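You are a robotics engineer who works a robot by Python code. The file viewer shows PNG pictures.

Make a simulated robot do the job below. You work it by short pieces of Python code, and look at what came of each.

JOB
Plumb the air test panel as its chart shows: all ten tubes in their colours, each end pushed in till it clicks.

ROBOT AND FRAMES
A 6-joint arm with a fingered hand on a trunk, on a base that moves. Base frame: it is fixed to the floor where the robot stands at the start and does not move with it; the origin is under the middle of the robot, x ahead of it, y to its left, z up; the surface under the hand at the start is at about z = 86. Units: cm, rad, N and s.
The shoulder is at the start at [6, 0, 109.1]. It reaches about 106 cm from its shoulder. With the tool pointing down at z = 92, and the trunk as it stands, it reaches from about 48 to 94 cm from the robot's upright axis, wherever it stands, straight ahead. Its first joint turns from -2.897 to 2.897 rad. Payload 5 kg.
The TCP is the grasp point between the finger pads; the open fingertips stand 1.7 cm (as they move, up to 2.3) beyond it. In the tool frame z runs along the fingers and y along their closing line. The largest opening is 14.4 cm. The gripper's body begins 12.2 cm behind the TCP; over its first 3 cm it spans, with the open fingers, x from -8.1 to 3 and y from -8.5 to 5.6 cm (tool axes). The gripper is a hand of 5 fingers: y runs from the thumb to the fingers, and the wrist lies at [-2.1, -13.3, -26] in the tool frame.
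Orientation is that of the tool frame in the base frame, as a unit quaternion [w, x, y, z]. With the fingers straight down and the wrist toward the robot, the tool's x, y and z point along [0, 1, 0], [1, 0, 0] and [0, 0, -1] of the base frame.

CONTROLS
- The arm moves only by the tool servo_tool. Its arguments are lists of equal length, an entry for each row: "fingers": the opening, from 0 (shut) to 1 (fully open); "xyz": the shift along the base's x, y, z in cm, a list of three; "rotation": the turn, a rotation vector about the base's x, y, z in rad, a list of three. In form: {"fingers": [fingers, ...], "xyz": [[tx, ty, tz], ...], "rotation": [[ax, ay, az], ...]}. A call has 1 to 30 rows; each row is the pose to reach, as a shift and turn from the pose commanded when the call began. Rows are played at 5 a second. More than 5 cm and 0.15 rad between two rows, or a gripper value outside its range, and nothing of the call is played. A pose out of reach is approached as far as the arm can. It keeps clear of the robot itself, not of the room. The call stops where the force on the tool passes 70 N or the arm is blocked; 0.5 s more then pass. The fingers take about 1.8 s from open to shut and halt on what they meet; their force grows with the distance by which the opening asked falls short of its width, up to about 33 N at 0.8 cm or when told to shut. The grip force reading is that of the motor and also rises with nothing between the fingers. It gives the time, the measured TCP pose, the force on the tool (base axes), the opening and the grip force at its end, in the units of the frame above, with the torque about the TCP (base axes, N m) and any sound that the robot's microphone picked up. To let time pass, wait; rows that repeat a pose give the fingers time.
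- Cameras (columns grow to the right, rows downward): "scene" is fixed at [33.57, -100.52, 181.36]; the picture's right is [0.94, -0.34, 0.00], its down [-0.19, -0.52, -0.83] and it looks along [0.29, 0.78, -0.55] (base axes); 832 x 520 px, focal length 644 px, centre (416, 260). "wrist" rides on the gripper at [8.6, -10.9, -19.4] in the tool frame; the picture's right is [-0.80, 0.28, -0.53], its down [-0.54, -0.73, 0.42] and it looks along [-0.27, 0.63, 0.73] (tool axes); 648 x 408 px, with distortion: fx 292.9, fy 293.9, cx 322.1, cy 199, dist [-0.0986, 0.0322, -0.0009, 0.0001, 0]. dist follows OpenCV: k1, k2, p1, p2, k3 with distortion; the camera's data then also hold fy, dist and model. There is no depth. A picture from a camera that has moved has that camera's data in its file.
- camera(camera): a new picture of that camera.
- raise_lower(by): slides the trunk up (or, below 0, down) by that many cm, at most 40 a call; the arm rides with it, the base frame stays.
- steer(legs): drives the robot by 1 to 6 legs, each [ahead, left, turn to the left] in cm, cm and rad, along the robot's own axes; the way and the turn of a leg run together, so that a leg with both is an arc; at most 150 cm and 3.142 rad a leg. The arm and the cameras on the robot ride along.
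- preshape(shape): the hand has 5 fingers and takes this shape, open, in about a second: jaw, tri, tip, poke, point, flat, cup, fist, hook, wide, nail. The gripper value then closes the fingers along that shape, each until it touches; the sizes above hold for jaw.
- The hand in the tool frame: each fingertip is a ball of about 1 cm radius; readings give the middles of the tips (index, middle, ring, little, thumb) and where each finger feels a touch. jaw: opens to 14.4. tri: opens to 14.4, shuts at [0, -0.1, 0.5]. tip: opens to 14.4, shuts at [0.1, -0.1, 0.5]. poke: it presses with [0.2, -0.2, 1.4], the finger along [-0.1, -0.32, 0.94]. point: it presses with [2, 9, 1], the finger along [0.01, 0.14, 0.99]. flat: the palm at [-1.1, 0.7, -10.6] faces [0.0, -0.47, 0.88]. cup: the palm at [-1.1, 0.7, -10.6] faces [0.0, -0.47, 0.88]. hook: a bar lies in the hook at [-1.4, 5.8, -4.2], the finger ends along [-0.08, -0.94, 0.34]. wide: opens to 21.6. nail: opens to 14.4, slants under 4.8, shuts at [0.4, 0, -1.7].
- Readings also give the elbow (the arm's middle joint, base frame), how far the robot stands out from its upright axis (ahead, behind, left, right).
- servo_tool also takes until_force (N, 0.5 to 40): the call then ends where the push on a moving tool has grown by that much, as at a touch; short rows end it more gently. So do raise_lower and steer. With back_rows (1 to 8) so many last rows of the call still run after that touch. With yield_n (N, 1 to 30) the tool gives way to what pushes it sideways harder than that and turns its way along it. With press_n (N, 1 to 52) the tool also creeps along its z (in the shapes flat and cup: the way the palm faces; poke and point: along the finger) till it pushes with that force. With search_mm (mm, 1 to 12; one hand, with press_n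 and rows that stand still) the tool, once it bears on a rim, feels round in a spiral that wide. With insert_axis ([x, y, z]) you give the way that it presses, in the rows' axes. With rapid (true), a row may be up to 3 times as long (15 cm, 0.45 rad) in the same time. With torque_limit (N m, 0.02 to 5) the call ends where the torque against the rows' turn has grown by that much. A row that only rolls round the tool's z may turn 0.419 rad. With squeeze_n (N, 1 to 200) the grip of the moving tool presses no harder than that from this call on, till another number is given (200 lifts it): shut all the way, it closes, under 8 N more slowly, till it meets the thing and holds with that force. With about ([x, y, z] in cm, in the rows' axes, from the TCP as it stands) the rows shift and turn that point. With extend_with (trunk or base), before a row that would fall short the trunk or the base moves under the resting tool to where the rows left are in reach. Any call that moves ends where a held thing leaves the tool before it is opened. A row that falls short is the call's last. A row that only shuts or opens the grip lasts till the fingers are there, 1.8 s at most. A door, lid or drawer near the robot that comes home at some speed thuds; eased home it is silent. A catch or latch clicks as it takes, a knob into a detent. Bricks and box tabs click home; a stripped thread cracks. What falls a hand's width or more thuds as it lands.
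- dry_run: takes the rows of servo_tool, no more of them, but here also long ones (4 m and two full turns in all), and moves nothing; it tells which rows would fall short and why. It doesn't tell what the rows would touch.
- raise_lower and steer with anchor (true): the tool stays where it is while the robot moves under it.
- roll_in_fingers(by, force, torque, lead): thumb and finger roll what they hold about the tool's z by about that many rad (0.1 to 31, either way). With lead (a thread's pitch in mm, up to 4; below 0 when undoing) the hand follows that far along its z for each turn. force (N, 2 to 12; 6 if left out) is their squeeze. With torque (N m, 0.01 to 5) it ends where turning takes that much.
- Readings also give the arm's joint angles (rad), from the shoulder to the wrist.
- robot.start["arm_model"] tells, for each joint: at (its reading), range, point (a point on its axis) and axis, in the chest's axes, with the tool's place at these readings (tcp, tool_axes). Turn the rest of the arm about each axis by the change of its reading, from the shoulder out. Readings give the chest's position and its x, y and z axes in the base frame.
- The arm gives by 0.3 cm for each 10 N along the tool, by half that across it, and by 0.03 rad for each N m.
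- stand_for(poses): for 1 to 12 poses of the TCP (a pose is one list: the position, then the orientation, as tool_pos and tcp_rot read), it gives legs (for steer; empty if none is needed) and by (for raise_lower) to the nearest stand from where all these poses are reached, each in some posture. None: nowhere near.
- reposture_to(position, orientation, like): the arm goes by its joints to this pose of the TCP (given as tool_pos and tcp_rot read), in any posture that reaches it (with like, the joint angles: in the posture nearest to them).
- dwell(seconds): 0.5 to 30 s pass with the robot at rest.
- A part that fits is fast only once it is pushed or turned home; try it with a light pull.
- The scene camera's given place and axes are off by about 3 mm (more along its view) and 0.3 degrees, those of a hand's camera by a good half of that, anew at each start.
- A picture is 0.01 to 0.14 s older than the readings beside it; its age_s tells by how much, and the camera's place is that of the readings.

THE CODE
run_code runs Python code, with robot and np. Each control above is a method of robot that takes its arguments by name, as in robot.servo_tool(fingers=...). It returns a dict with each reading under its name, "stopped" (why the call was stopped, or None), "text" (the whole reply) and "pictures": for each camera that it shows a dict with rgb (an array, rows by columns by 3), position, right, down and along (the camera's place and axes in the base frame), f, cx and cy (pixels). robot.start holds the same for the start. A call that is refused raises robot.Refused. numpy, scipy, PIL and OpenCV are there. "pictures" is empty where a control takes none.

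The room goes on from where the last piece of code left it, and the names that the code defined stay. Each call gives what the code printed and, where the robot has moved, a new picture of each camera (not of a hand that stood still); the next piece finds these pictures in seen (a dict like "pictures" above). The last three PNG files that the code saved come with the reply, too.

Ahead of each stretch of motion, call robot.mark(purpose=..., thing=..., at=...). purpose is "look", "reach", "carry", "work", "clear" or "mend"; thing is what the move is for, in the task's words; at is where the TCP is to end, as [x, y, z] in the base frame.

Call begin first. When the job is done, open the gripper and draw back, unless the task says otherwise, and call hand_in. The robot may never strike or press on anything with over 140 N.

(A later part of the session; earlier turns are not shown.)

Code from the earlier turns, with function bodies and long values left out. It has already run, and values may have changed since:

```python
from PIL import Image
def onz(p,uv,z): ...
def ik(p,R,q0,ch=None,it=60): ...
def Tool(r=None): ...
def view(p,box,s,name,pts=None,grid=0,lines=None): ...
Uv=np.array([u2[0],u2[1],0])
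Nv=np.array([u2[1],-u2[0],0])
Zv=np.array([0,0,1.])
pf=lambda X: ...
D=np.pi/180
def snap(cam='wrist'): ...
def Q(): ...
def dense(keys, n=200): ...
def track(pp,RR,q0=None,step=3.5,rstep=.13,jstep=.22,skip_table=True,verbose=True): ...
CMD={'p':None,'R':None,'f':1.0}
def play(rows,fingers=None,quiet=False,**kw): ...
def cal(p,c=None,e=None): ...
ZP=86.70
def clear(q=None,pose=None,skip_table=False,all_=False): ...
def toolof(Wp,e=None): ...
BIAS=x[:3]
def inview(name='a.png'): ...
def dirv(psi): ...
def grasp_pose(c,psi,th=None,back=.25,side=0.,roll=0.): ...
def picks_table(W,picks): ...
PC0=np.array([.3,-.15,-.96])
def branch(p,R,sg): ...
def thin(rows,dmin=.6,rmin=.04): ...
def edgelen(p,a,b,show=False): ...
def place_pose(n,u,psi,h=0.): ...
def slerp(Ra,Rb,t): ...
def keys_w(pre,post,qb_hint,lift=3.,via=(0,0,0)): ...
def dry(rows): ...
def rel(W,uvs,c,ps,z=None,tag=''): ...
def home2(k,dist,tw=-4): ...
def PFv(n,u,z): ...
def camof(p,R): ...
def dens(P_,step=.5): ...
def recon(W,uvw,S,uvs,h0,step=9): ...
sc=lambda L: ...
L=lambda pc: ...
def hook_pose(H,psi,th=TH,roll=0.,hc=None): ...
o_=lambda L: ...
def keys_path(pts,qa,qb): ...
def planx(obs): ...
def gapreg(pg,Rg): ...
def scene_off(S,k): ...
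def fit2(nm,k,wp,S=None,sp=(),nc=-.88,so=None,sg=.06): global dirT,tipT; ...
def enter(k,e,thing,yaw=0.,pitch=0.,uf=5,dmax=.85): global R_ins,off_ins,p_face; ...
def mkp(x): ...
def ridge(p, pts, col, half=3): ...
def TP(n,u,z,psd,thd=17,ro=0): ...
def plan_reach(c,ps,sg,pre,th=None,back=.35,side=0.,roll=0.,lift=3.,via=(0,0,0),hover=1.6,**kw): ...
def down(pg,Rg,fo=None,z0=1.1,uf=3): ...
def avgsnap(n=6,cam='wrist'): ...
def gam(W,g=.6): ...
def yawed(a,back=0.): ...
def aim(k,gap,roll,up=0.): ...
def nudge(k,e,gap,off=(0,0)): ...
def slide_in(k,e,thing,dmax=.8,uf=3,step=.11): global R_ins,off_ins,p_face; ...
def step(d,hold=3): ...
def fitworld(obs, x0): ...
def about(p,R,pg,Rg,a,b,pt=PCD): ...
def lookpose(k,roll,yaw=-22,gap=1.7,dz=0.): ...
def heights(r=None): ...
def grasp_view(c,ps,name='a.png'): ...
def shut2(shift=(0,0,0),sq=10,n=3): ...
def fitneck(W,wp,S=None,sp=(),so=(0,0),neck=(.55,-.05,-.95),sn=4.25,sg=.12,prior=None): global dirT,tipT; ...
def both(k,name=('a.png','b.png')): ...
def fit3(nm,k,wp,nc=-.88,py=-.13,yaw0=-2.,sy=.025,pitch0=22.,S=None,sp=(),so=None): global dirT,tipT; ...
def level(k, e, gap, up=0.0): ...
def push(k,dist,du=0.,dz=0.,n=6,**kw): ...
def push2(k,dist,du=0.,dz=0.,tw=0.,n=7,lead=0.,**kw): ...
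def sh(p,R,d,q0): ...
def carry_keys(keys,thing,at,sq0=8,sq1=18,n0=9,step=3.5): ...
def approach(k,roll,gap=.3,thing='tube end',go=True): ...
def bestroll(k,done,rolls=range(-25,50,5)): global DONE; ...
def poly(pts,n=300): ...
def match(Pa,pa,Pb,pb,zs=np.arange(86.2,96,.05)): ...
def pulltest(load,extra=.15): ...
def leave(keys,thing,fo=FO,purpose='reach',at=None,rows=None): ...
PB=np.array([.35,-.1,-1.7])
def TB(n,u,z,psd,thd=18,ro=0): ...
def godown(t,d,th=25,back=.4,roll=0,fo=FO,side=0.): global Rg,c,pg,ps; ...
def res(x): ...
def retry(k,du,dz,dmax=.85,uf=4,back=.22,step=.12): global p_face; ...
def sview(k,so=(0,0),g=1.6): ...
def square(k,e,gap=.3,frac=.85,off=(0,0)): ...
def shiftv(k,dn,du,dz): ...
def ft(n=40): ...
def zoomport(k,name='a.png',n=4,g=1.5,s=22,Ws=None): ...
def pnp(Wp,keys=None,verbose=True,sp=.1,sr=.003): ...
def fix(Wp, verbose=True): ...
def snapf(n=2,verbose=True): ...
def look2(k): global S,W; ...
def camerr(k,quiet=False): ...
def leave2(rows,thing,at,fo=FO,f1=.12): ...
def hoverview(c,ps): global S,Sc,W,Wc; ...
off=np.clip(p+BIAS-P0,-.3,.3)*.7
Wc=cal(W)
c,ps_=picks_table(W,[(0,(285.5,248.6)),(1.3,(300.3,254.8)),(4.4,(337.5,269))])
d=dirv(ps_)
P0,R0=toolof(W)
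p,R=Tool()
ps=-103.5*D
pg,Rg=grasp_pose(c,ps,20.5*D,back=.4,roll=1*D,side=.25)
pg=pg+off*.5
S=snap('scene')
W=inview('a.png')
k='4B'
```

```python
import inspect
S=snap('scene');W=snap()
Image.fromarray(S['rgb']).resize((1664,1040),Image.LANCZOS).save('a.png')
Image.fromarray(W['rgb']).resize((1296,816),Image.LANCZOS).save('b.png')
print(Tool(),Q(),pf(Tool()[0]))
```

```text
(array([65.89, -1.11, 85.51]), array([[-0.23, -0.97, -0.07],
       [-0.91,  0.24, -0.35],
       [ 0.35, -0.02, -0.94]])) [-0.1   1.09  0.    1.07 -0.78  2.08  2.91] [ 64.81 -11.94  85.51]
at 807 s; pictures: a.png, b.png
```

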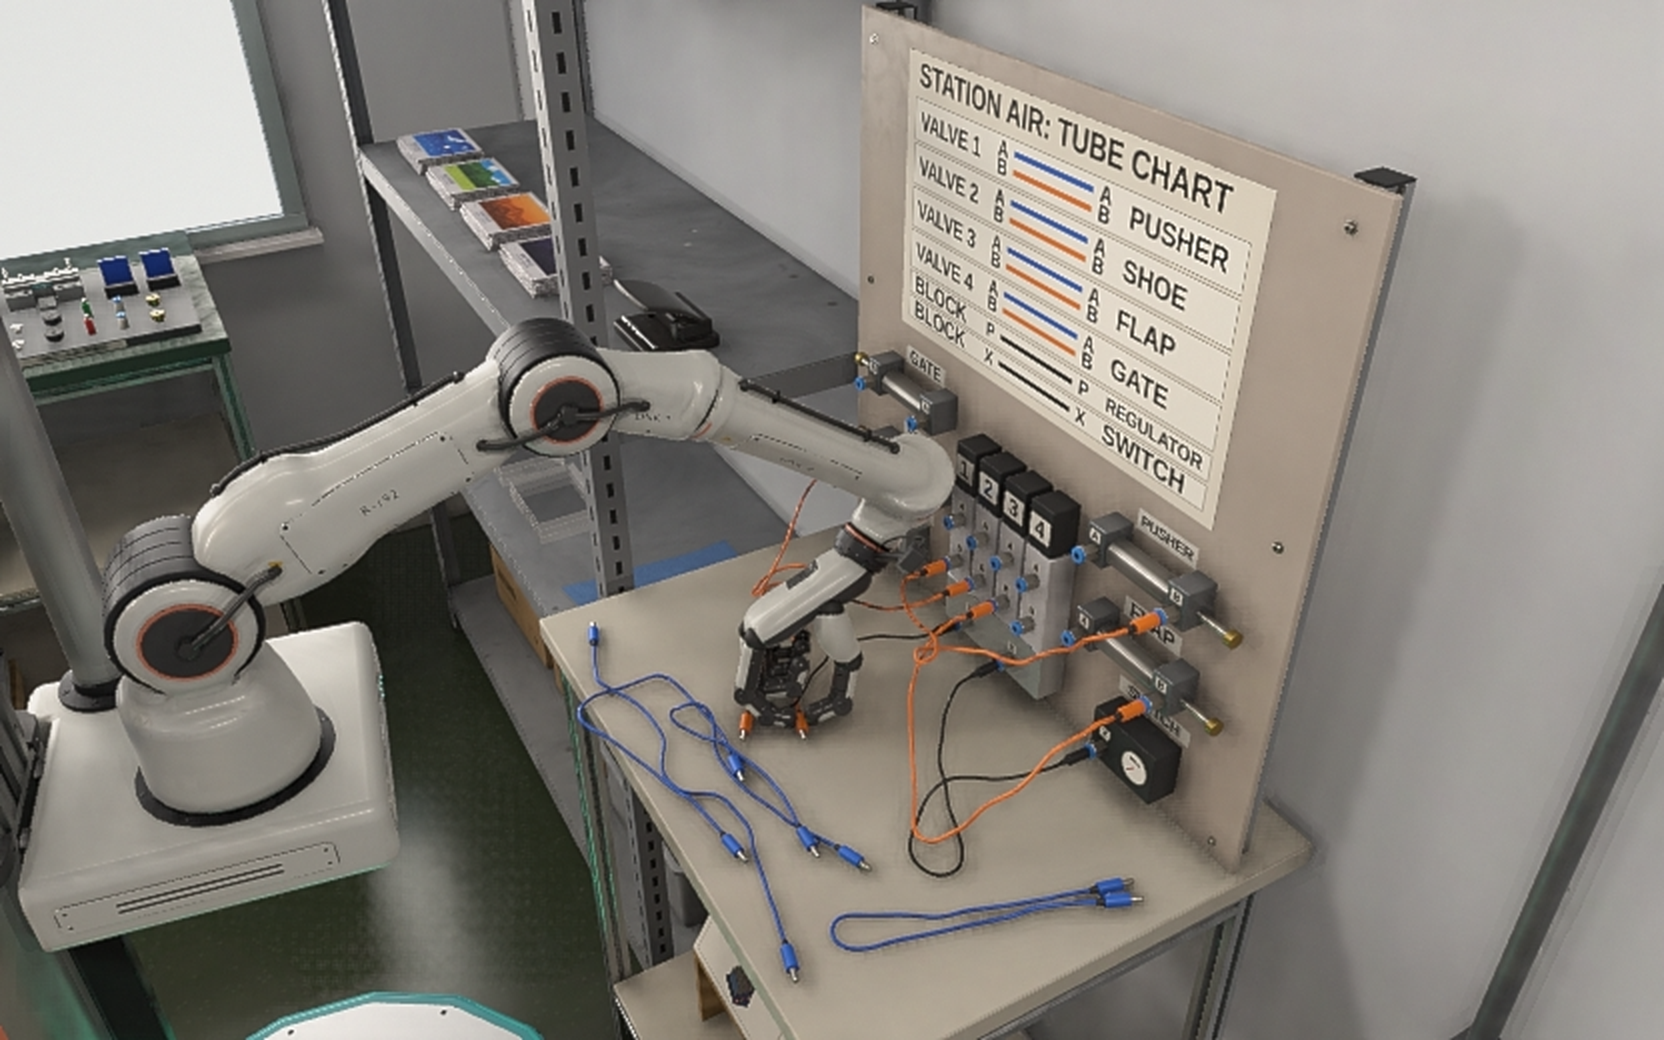

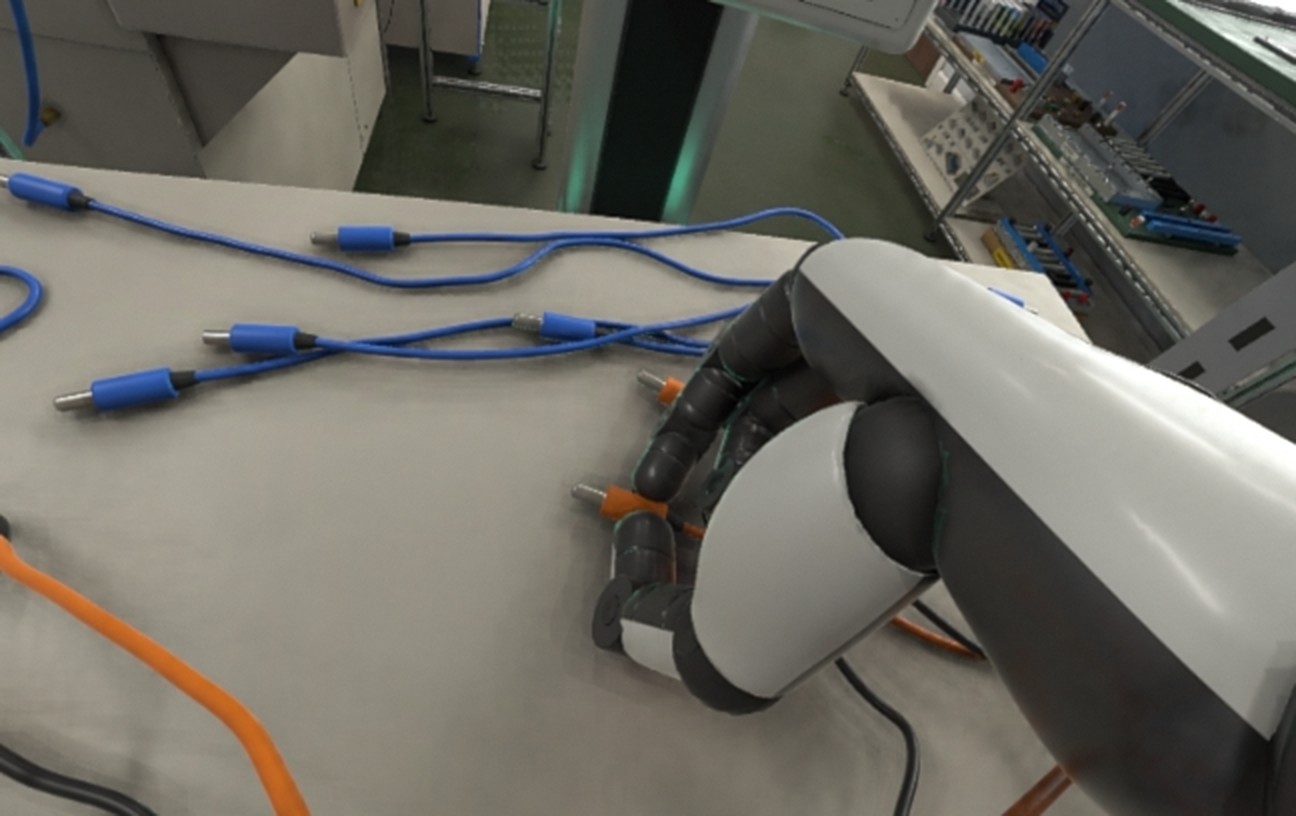

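```python
k='4B'
p,R=Tool()
lp=lookpose(k,22,yaw=-24,gap=3.8,dz=3)
print('look pinch',pf(lp[0]+BIAS+lp[1]@PC0))
keys=[(p,R),(p+[0,0,1.2]-.1*Nv,R),(p+[0,0,2.8]-.7*Nv-.6*Uv,R),TP(61.5,-17.5,92.5,-92,20),TP(60,-23.5,99,-68,20,4),TP(62.5,-26.5,105.5,-42,21,10),TP(69.5,-24.5,107.5,-22,21,18),TP(76,-22,105,-15,21,22),lp]
rows,info=track(*dense(keys),step=3.5)
pp,RR=dense(keys);q=Q()
for i in range(0,200,10):
    q=ik(pp[i],RR[i],q)[0];print(pf(pp[i]).round(1),q.round(2),clear(q,skip_table=True,all_=True)[:2])
```

```text
look pinch [ 78.7  -20.93 101.39]
{'ok': True, 'n': 19, 'lim': 0.09, 'minj6': 1.04, 'clear': (-0.0, 'parts:wrist'), 'qend': array([ 0.02,  0.55,  0.  ,  1.54, -0.72,  1.04,  1.95])}
[ 64.8 -11.9  85.5] [-0.1   1.09  0.    1.07 -0.78  2.09  2.91] [(-0.0, 'parts:wrist'), (0.6, '1A:wrist')]
[ 64.1 -12.5  88.2] [-0.09  1.03  0.    1.12 -0.8   2.11  2.89] [(0.6, 'parts:wrist'), (1.5, 'gateA:wrist')]
[ 62.8 -14.5  89.8] [-0.07  0.96  0.    1.21 -0.83  2.08  2.85] [(2.2, 'parts:wrist'), (3.5, 'gateA:wrist')]
[ 61.4 -16.9  91. ] [-0.06  0.89  0.    1.3  -0.87  2.02  2.77] [(4.2, 'parts:wrist'), (5.6, 'gateA:wrist')]
[ 60.9 -18.8  92.5] [-0.05  0.83  0.    1.37 -0.92  1.98  2.7 ] [(5.5, 'parts:wrist'), (7.3, 'gateA:wrist')]
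[ 60.4 -20.5  94. ] [-0.04  0.76  0.    1.44 -0.95  1.92  2.66] [(7.4, 'parts:wrist'), (9.3, 'gateA:wrist')]
[ 60.1 -22.   95.6] [-0.03  0.68  0.    1.53 -0.97  1.84  2.62] [(9.7, 'parts:wrist'), (11.5, 'table:thb2')]
[ 59.8 -23.2  97.2] [-0.02  0.6   0.    1.6  -0.99  1.76  2.58] [(12.2, 'parts:wrist'), (13.2, 'table:thb2')]
[ 59.8 -24.1  98.7] [-0.02  0.53  0.    1.67 -1.01  1.69  2.54] [(14.6, 'parts:wrist'), (14.8, 'table:thb2')]
[ 60.  -24.9 100.4] [-0.01  0.47  0.    1.72 -1.02  1.62  2.5 ] [(16.4, 'table:idx2'), (16.8, 'parts:wrist')]
[ 60.6 -25.7 102. ] [-0.    0.41  0.    1.76 -1.03  1.55  2.44] [(17.9, 'table:idx2'), (18.1, '3B:thb2')]
[ 61.4 -26.3 103.4] [ 0.01  0.36  0.    1.79 -1.03  1.48  2.38] [(18.4, '3B:thb2'), (19.2, 'table:idx2')]
[ 62.3 -26.6 104.4] [ 0.03  0.32  0.    1.81 -1.02  1.41  2.32] [(18.4, '3B:thb2'), (18.9, '4A:thb2')]
[ 63.7 -26.5 105.2] [ 0.04  0.29  0.    1.82 -0.99  1.33  2.25] [(18.0, '3B:thb2'), (18.2, '4A:thb2')]
[ 65.6 -25.9 105.9] [ 0.05  0.28  0.    1.81 -0.94  1.25  2.17] [(17.0, '4A:thb2'), (17.2, '3B:thb2')]
[ 67.8 -25.1 106.3] [ 0.06  0.28  0.    1.79 -0.88  1.18  2.09] [(15.6, '4A:thb2'), (15.9, '3A:thb2')]
[ 70.1 -24.3 106.4] [ 0.06  0.31  0.    1.75 -0.82  1.13  2.02] [(13.9, '4A:thb2'), (14.0, '3A:thb2')]
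[ 72.7 -23.2 105.7] [ 0.06  0.36  0.    1.69 -0.77  1.09  1.96] [(11.5, '3A:thb2'), (11.7, '4A:thb2')]
[ 75.3 -22.2 104.4] [ 0.05  0.42  0.    1.63 -0.73  1.06  1.93] [(8.8, '3A:thb2'), (9.1, '4A:thb')]
[ 77.3 -21.4 102.7] [ 0.03  0.48  0.    1.58 -0.72  1.05  1.94] [(6.4, '3A:thb2'), (7.1, '3B:thb')]
at 807 s; pictures: none, as the robot has not moved
```

```python
robot.mark(purpose='carry',thing='orange tube end to valve 4 B',at=lp[0].tolist())
p,R=Tool();rows=[(p+[0,0,.6],R)]+[x for x in rows if x[0][2]>p[2]+1.0 or np.linalg.norm(x[0]-p)>2]
CMD['p']=None
r=play(rows[:6],0.0,squeeze_n=8,quiet=True);print('w',r['width'],'g',r['grip_force'],r.get('touch'),r['ft_force'])
if r['width']>.1 and not r['stopped']: r=play(rows[6:14],0.0,squeeze_n=18)
rest=rows[14:]
S=snap('scene');view(S,(250,180,640,500),4,'b.png');inview()
```

```text
w 0.45 g 7.9 [[0.3, 0.42, -1.12], None, None, None, [0.25, -0.61, -1.08]] [0.7, -0.6, -0.3]
t=811.1 pos=[69.29, -14.64, 106.0] F=[-0.5, -0.2, 0.1] T=[-0.01, 0.0, -0.04] w=0.23 g=8.3 q=[0.054, 0.281, 0.0, 1.806, -0.929, 1.23, 2.152] stop=None | touch: [[0.27, 0.42, -0.98], -, -, -, [0.21, -0.61, -1.13]] | joints allow a turn about the tool's z of: [2.094, -1.222]
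at 811 s; pictures: scene, wrist, b.png, a.png
```

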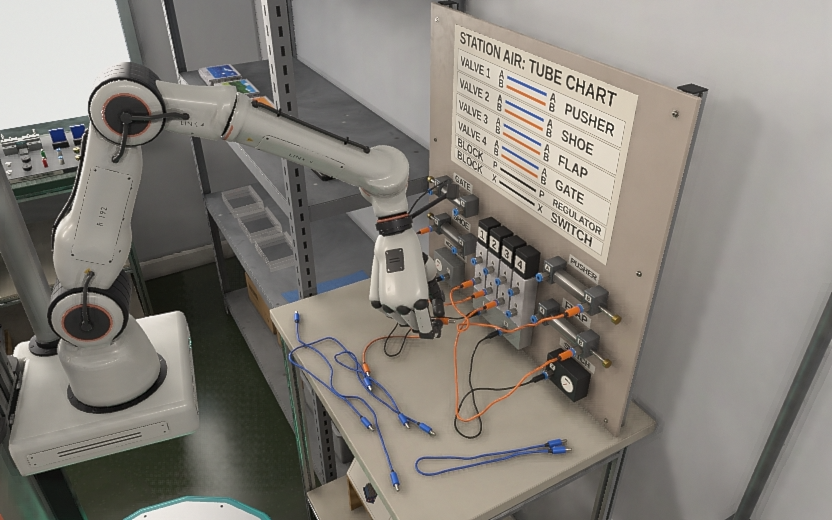

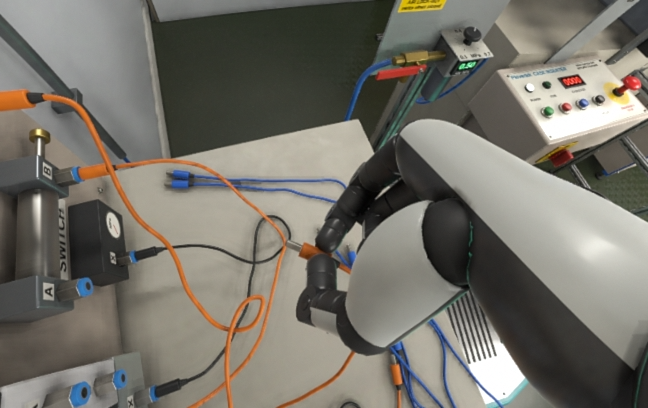

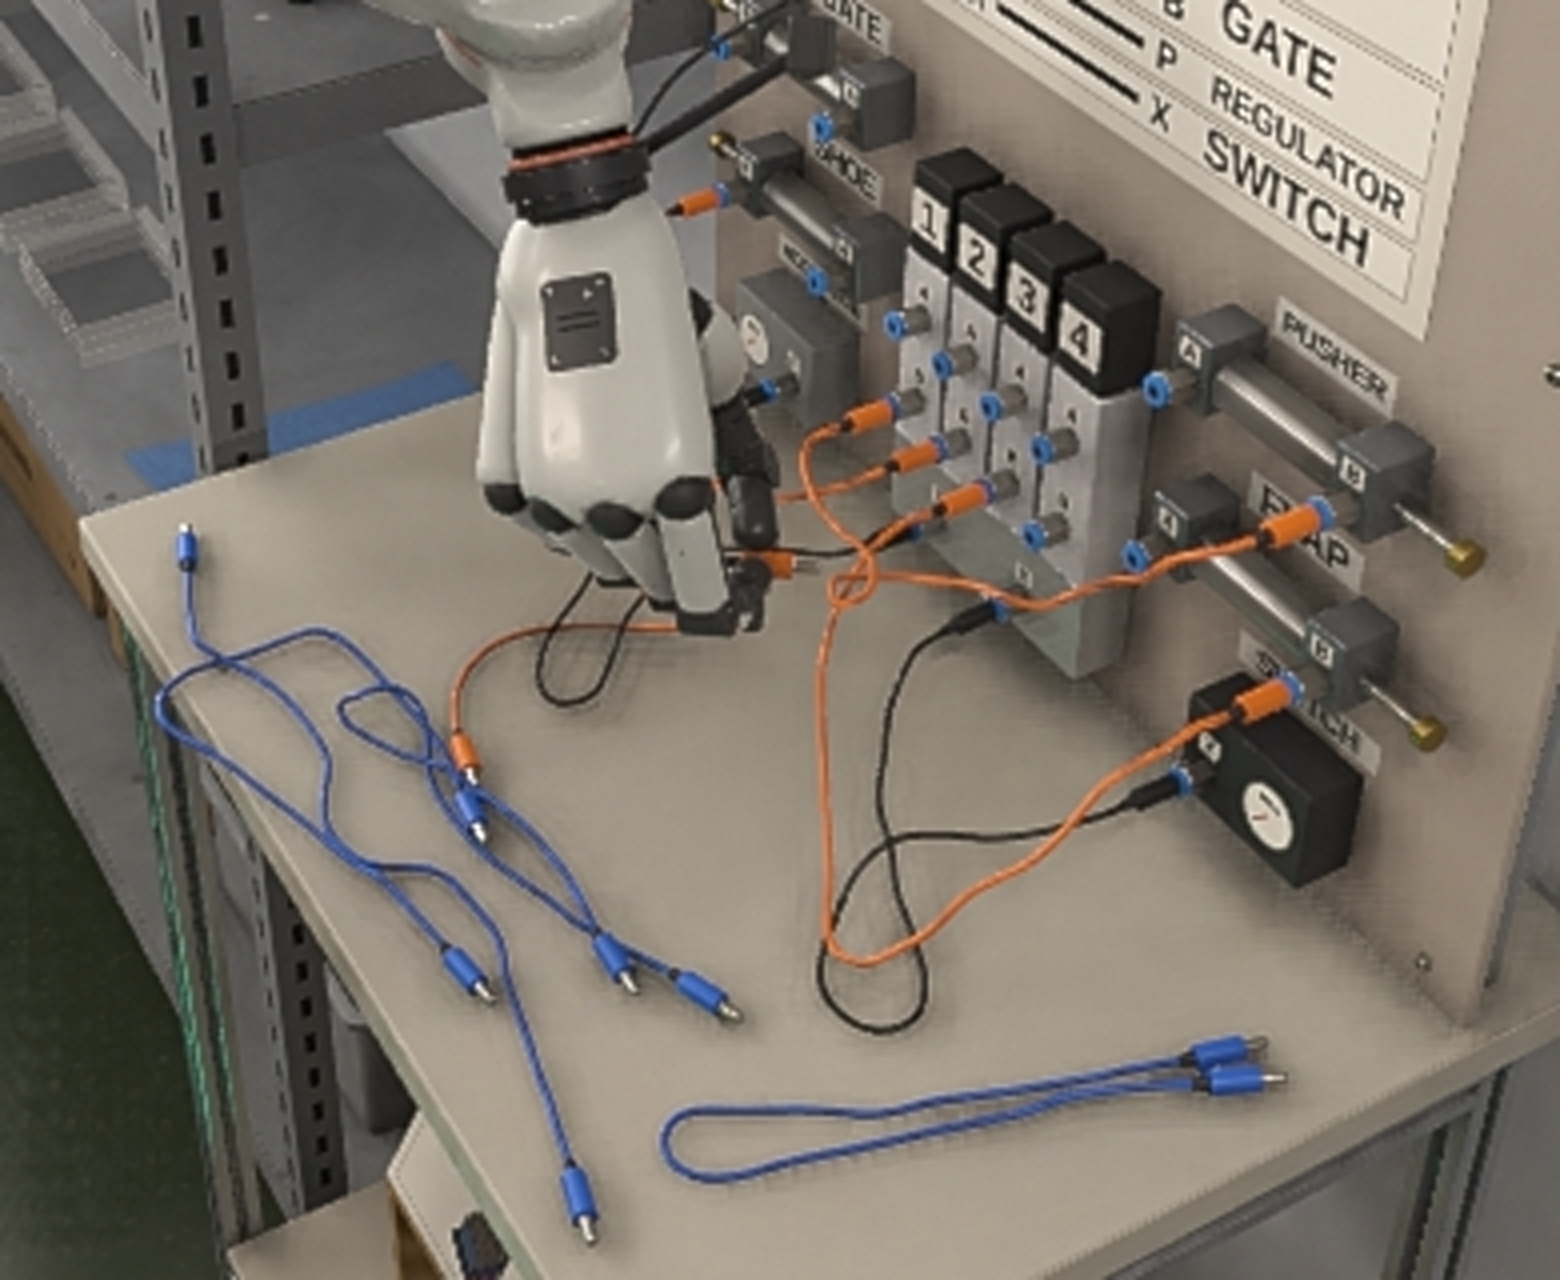

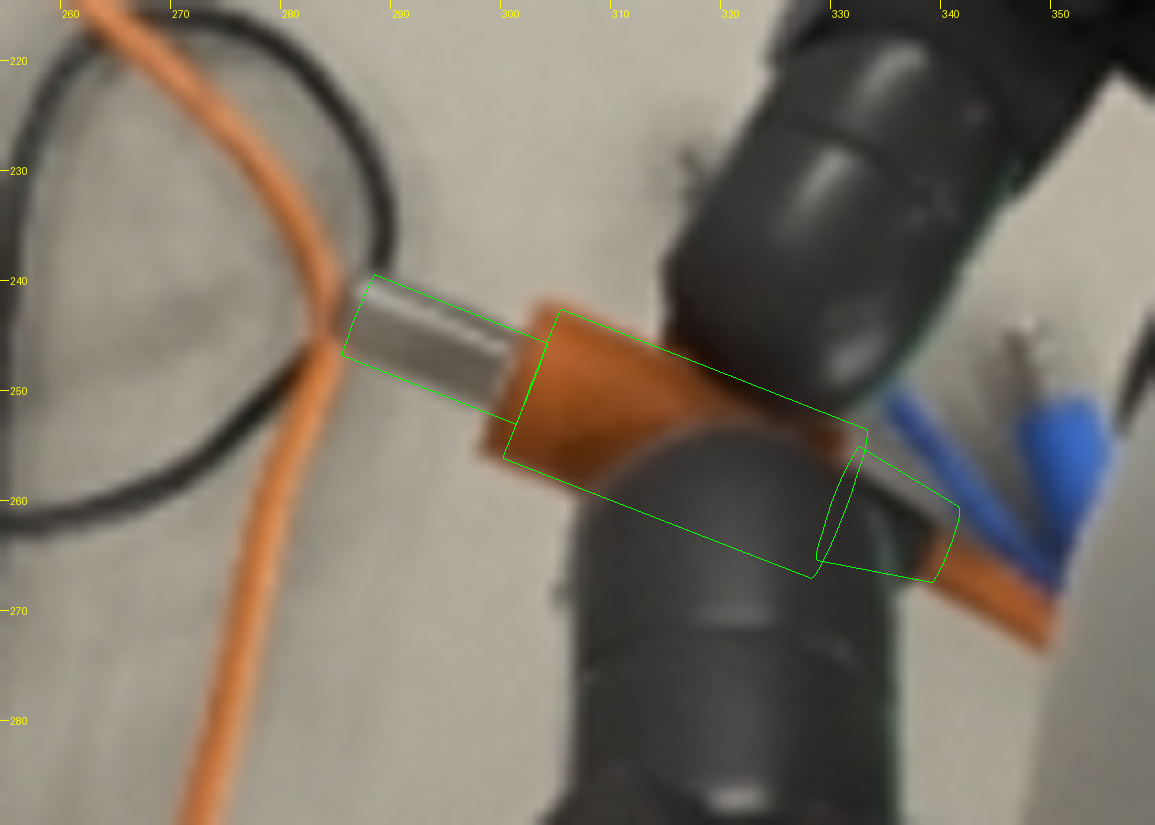

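```python
r=play(rest+[rest[-1]],0.0)
look2(k)
```

```text
t=812.9 pos=[80.94, -7.46, 100.31] F=[0.4, 0.0, -0.2] T=[0.01, -0.02, 0.0] w=0.14 g=8.1 q=[0.021, 0.553, 0.0, 1.531, -0.723, 1.045, 1.946] stop=None | touch: [[0.31, 0.42, -1.0], -, -, -, [0.24, -0.6, -1.07]] | joints allow a turn about the tool's z of: [2.443, -0.873]
pose-cmd: cam [ 0.15  0.1  -0.04] reading [-0.06  0.13 -0.06] fixed [ 0.02 -0.01 -0.11]
[[0.54, 1.13, -1.52], [-1.2, -0.33, -8.3], [-3.67, -0.58, -9.39], [-5.3, -0.83, -9.95], [0.28, -1.35, -1.75]] so [ 0.32 -0.06]
at 813 s; pictures: scene, wrist, a.png, b.png
```

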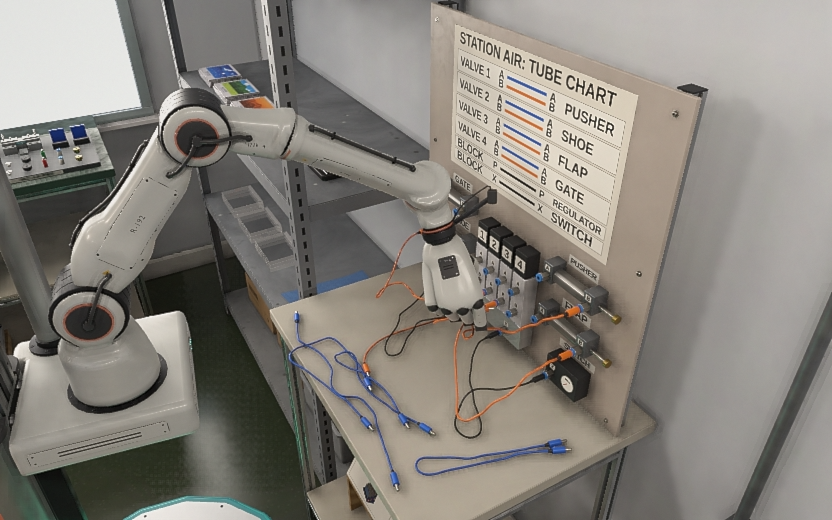

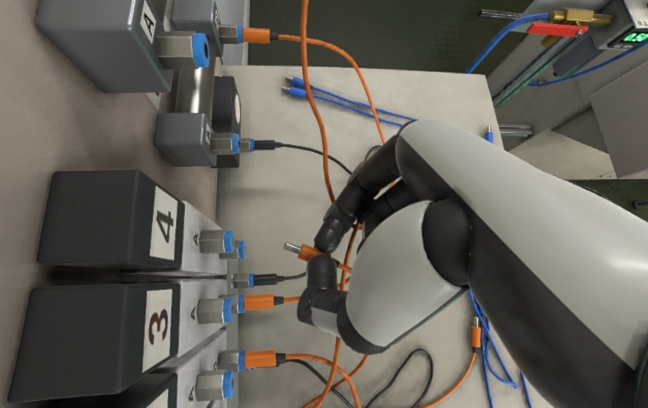

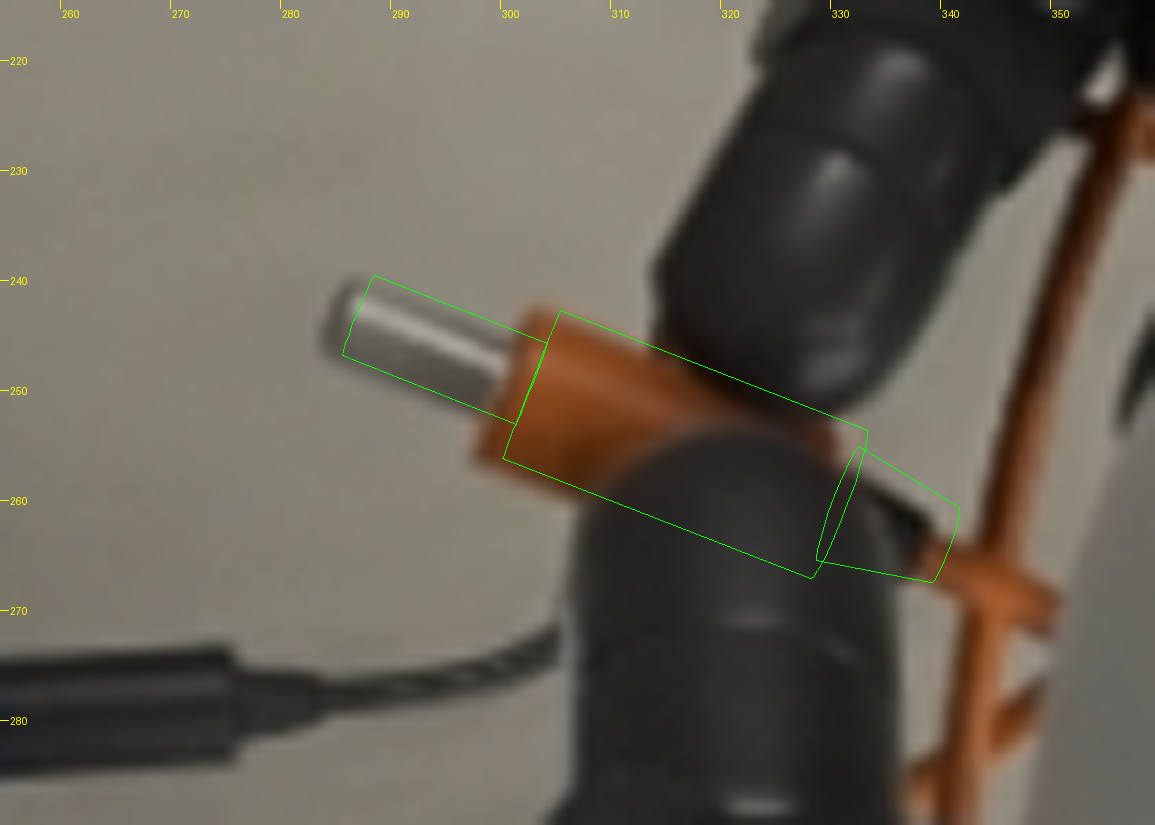

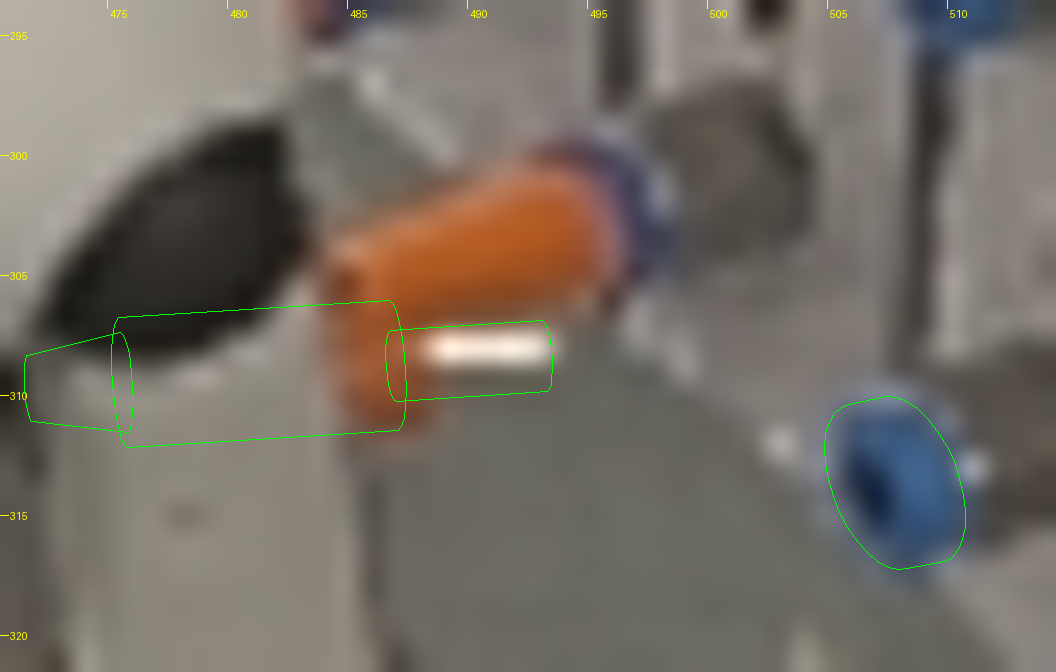

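```python
view(S,(480,300,500,316),50,'c.png',None,2)
wp=[(0,(285.2,243.4)),(1.3,(300.2,249.4)),(4.4,(338.3,264.8))]
fit3('a',k,wp,sy=.08,S=S,sp=[(0,(494.2,308.6)),(1.3,(488.0,308.9))],py=-.11,nc=-1.02,pitch0=20,yaw0=0)
```

```text
tip [ 3.1  -0.15  0.08] pitch,yaw [19.56  0.22] pinch [ 0.29 -0.16 -0.92] res [-0.3 -0.3  1.3  0.4 -0.9 -1.  -0.   0.  -0.4  0.4 -0.2 -1.3  0.6 -0.   0. ]
model px tip [285.08 243.27] front [300.72 249.57] end [337.93 264.41]
tip rel port (n,u,z) [-3.61 -0.02  2.76] dir yaw,pitch [-24.17   0.17]
at 813 s; pictures: c.png, b.png, a.png
```

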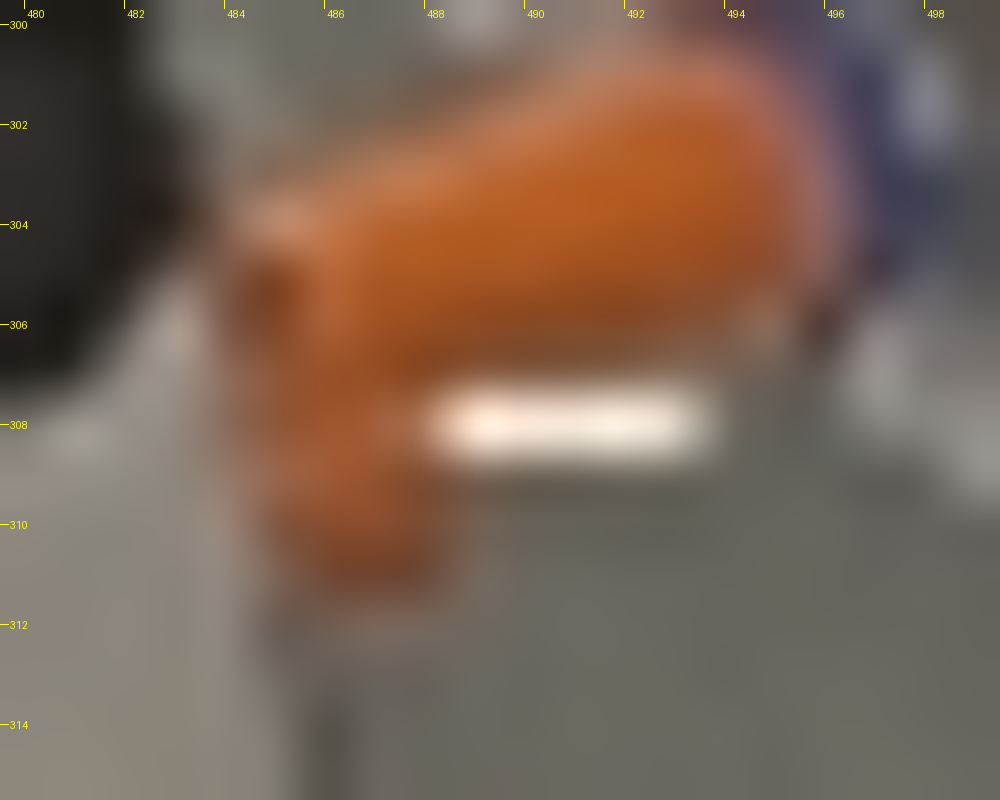

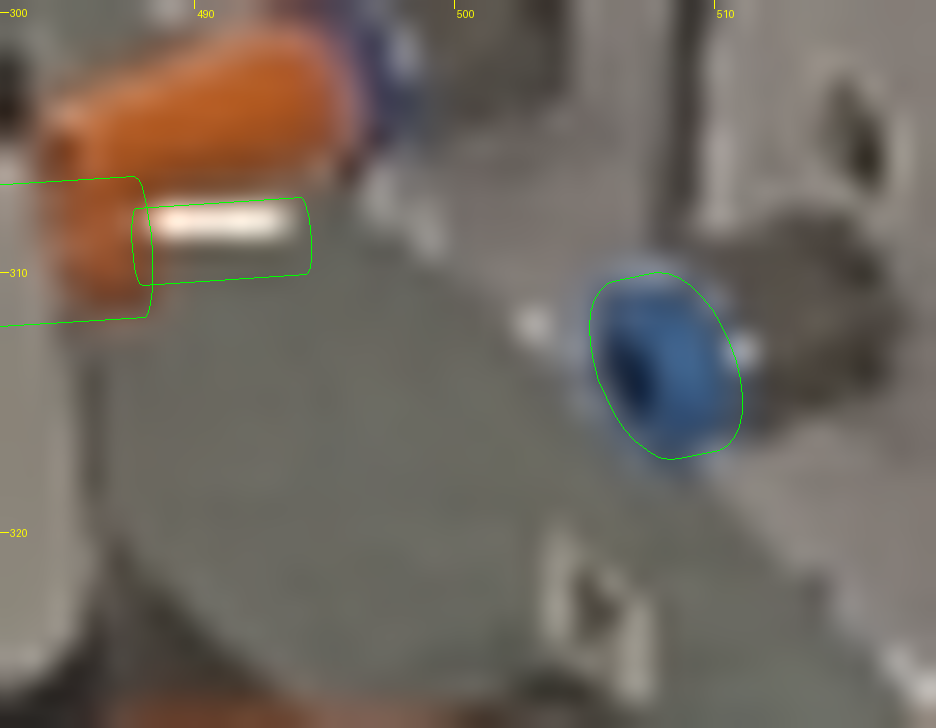

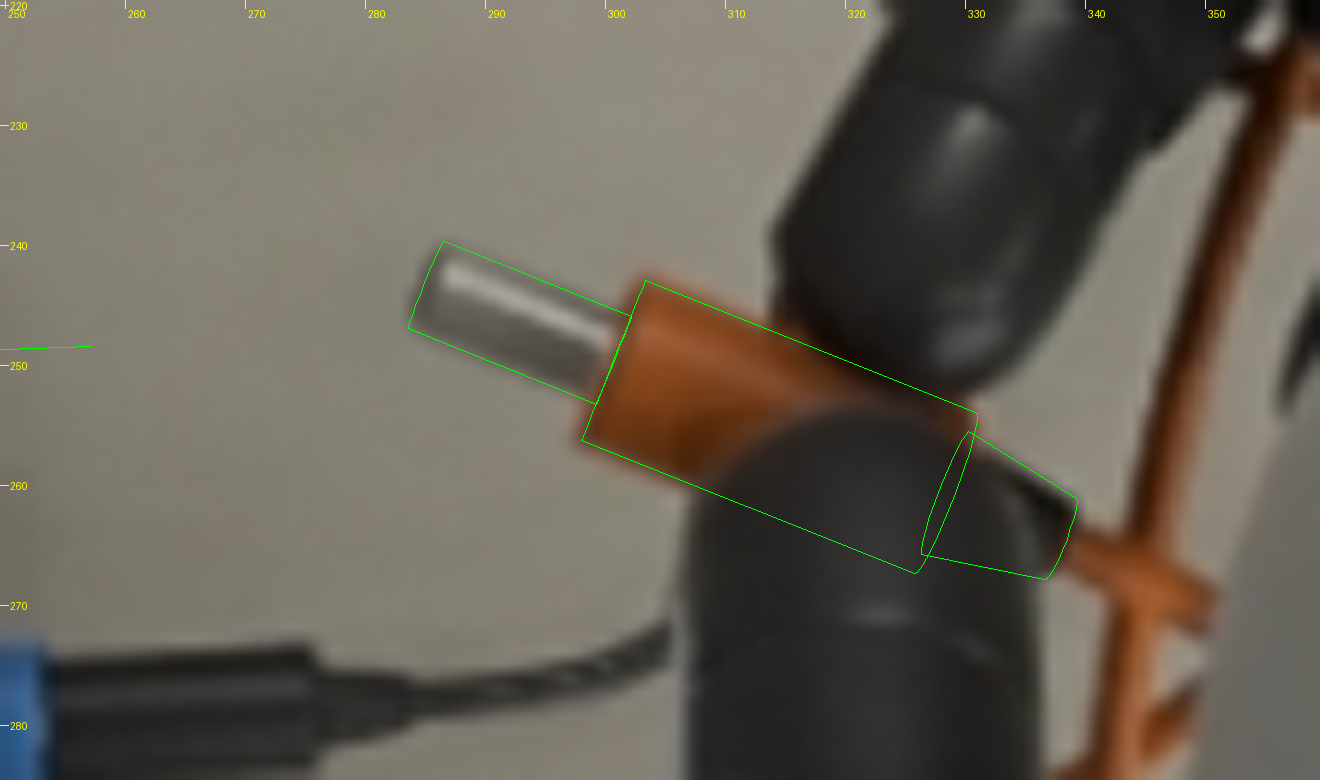

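```python
e,W=approach(k,22)
zoomport(k,'c.png',n=2);sview(k)
```

```text
at full depth [ 0.1   0.69  0.    1.39 -0.52  0.87  1.43] [(1.1, 'flapA:kn1'), (1.4, '3B:thb2'), (1.8, '3A:thb2'), (2.5, 'parts:idx')]
{'ok': True, 'n': 7, 'lim': 1.02, 'minj6': 0.82, 'clear': (1.8, '3B:thb2'), 'qend': array([ 0.1 ,  0.63,  0.  ,  1.47, -0.52,  0.83,  1.45])}
t=815.2 pos=[84.08, -8.21, 97.43] F=[-0.3, -0.5, 0.4] T=[-0.03, 0.0, 0.05] w=0.01 g=18.1 q=[0.106, 0.635, 0.0, 1.473, -0.51, 0.822, 1.443] stop=None | touch: [[0.59, 0.35, -0.85], -, -, -, [0.73, -0.67, -0.95]] | joints allow a turn about the tool's z of: [1.047, -0.524]
pose-cmd: cam [-0.05 -0.07 -0.13] reading [-0.07  0.05 -0.08] fixed [-0.05 -0.08 -0.11]
tip rel port [-0.36 -0.07 -0.1 ] yaw,pitch [0.1 0.1]
px/cm 13.0 image-down per cm u,z [13.3, -1.3]
at 815 s; pictures: scene, wrist, a.png, c.png, b.png
```

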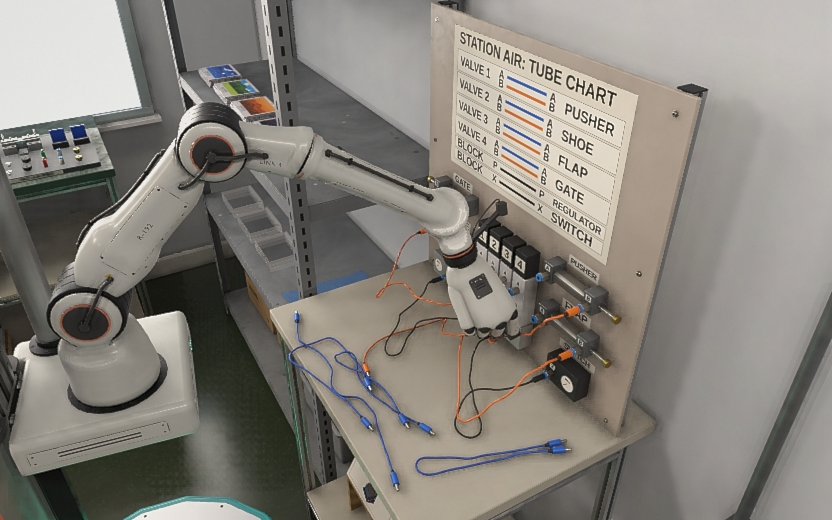

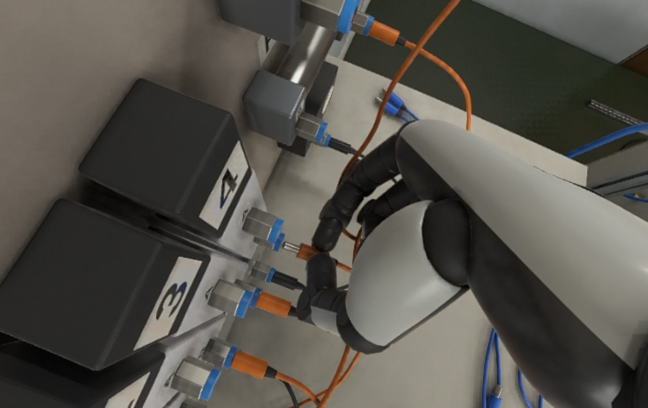

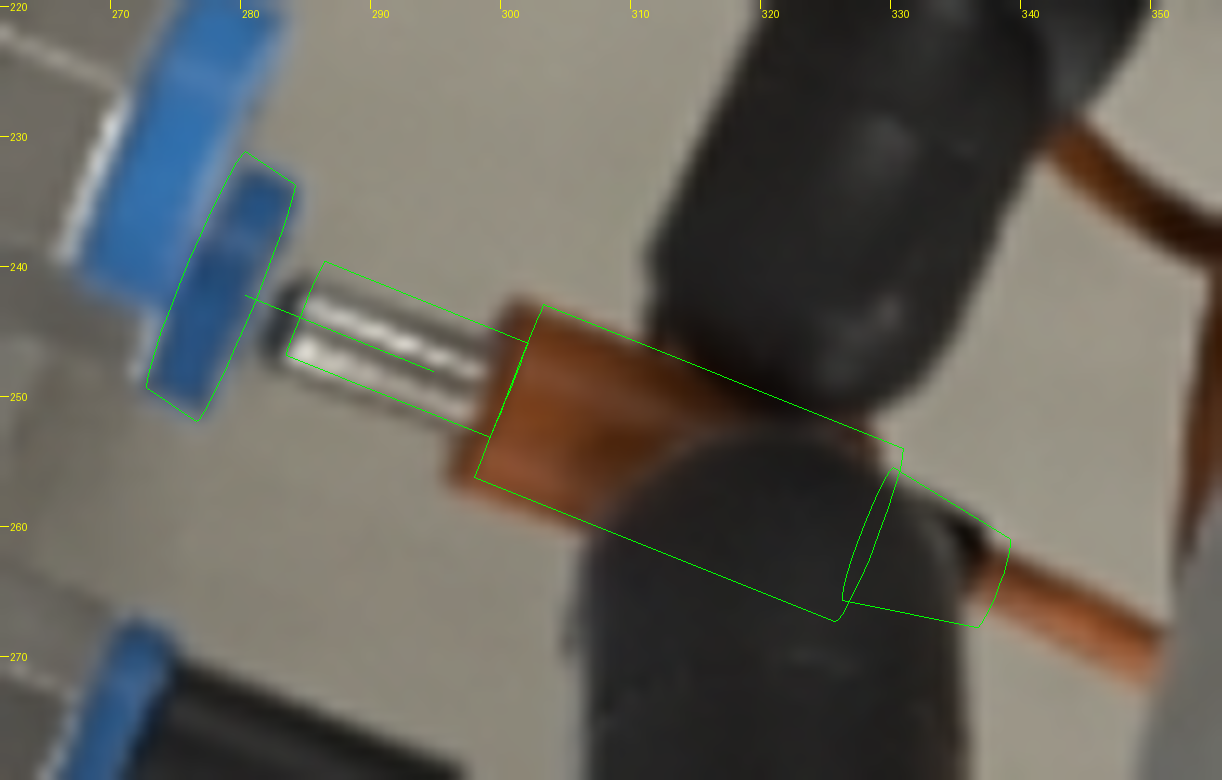

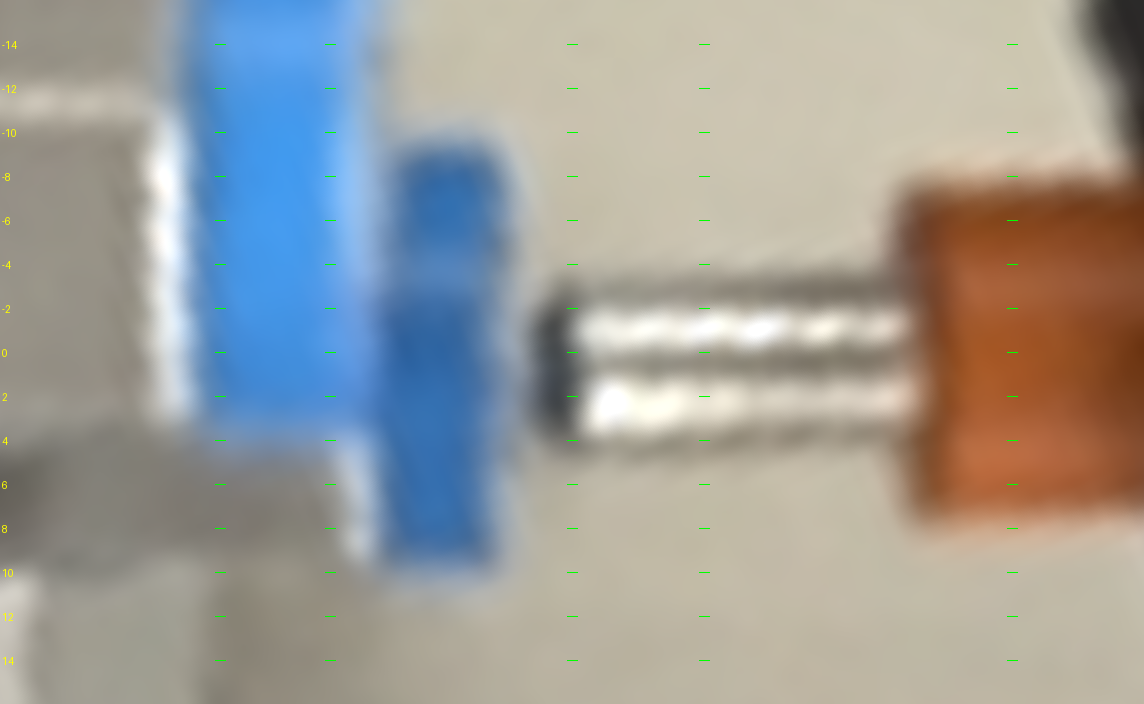

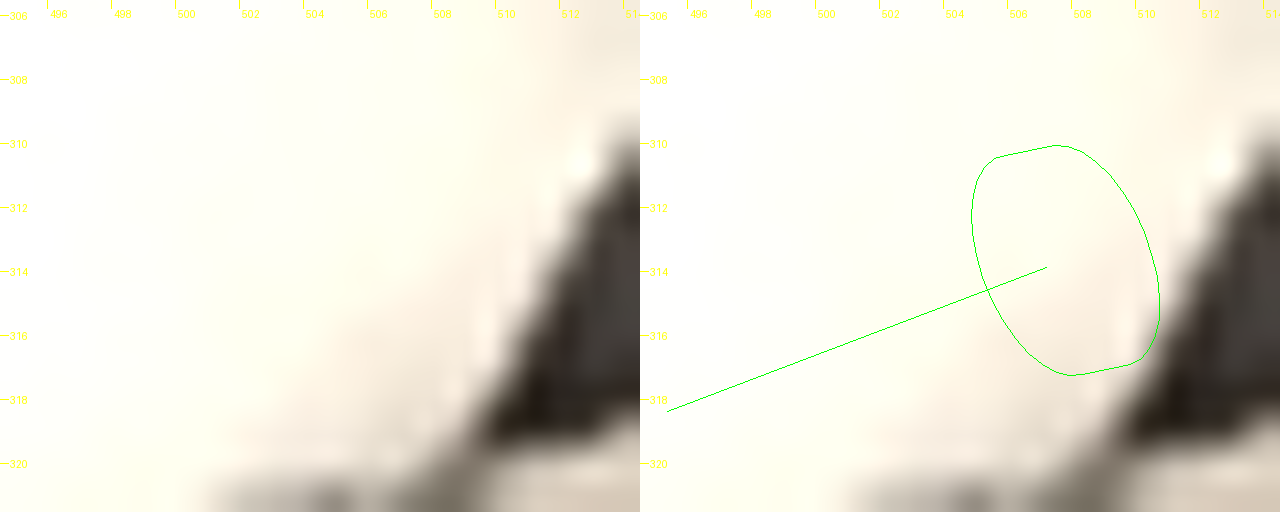

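```python
e=np.array([-.2,.03,-.12])
r,dep=slide_in(k,e,'orange tube end into valve 4 B',dmax=.85,uf=4,step=.13)
e2,W=camerr(k);zoomport(k,'c.png',n=2)
```

```text
depth [ 0.21  0.05 -0.05] F [-1.9 -0.6  0. ] w 0.01 g 18.7 stop stopped in row 4:  of 8 heard None [[0.52, 0.43, -0.87], None, None, None, [0.46, -0.73, -0.83]]
pose-cmd: cam [-0.01 -0.15 -0.02] reading [0. 0. 0.] fixed [-0.12 -0.17 -0.01]
tip rel port [-0.08 -0.1  -0.01] yaw,pitch [-0.1  0.2]
px/cm 13.0 image-down per cm u,z [13.2, -1.3]
at 817 s; pictures: scene, wrist, a.png, c.png
```

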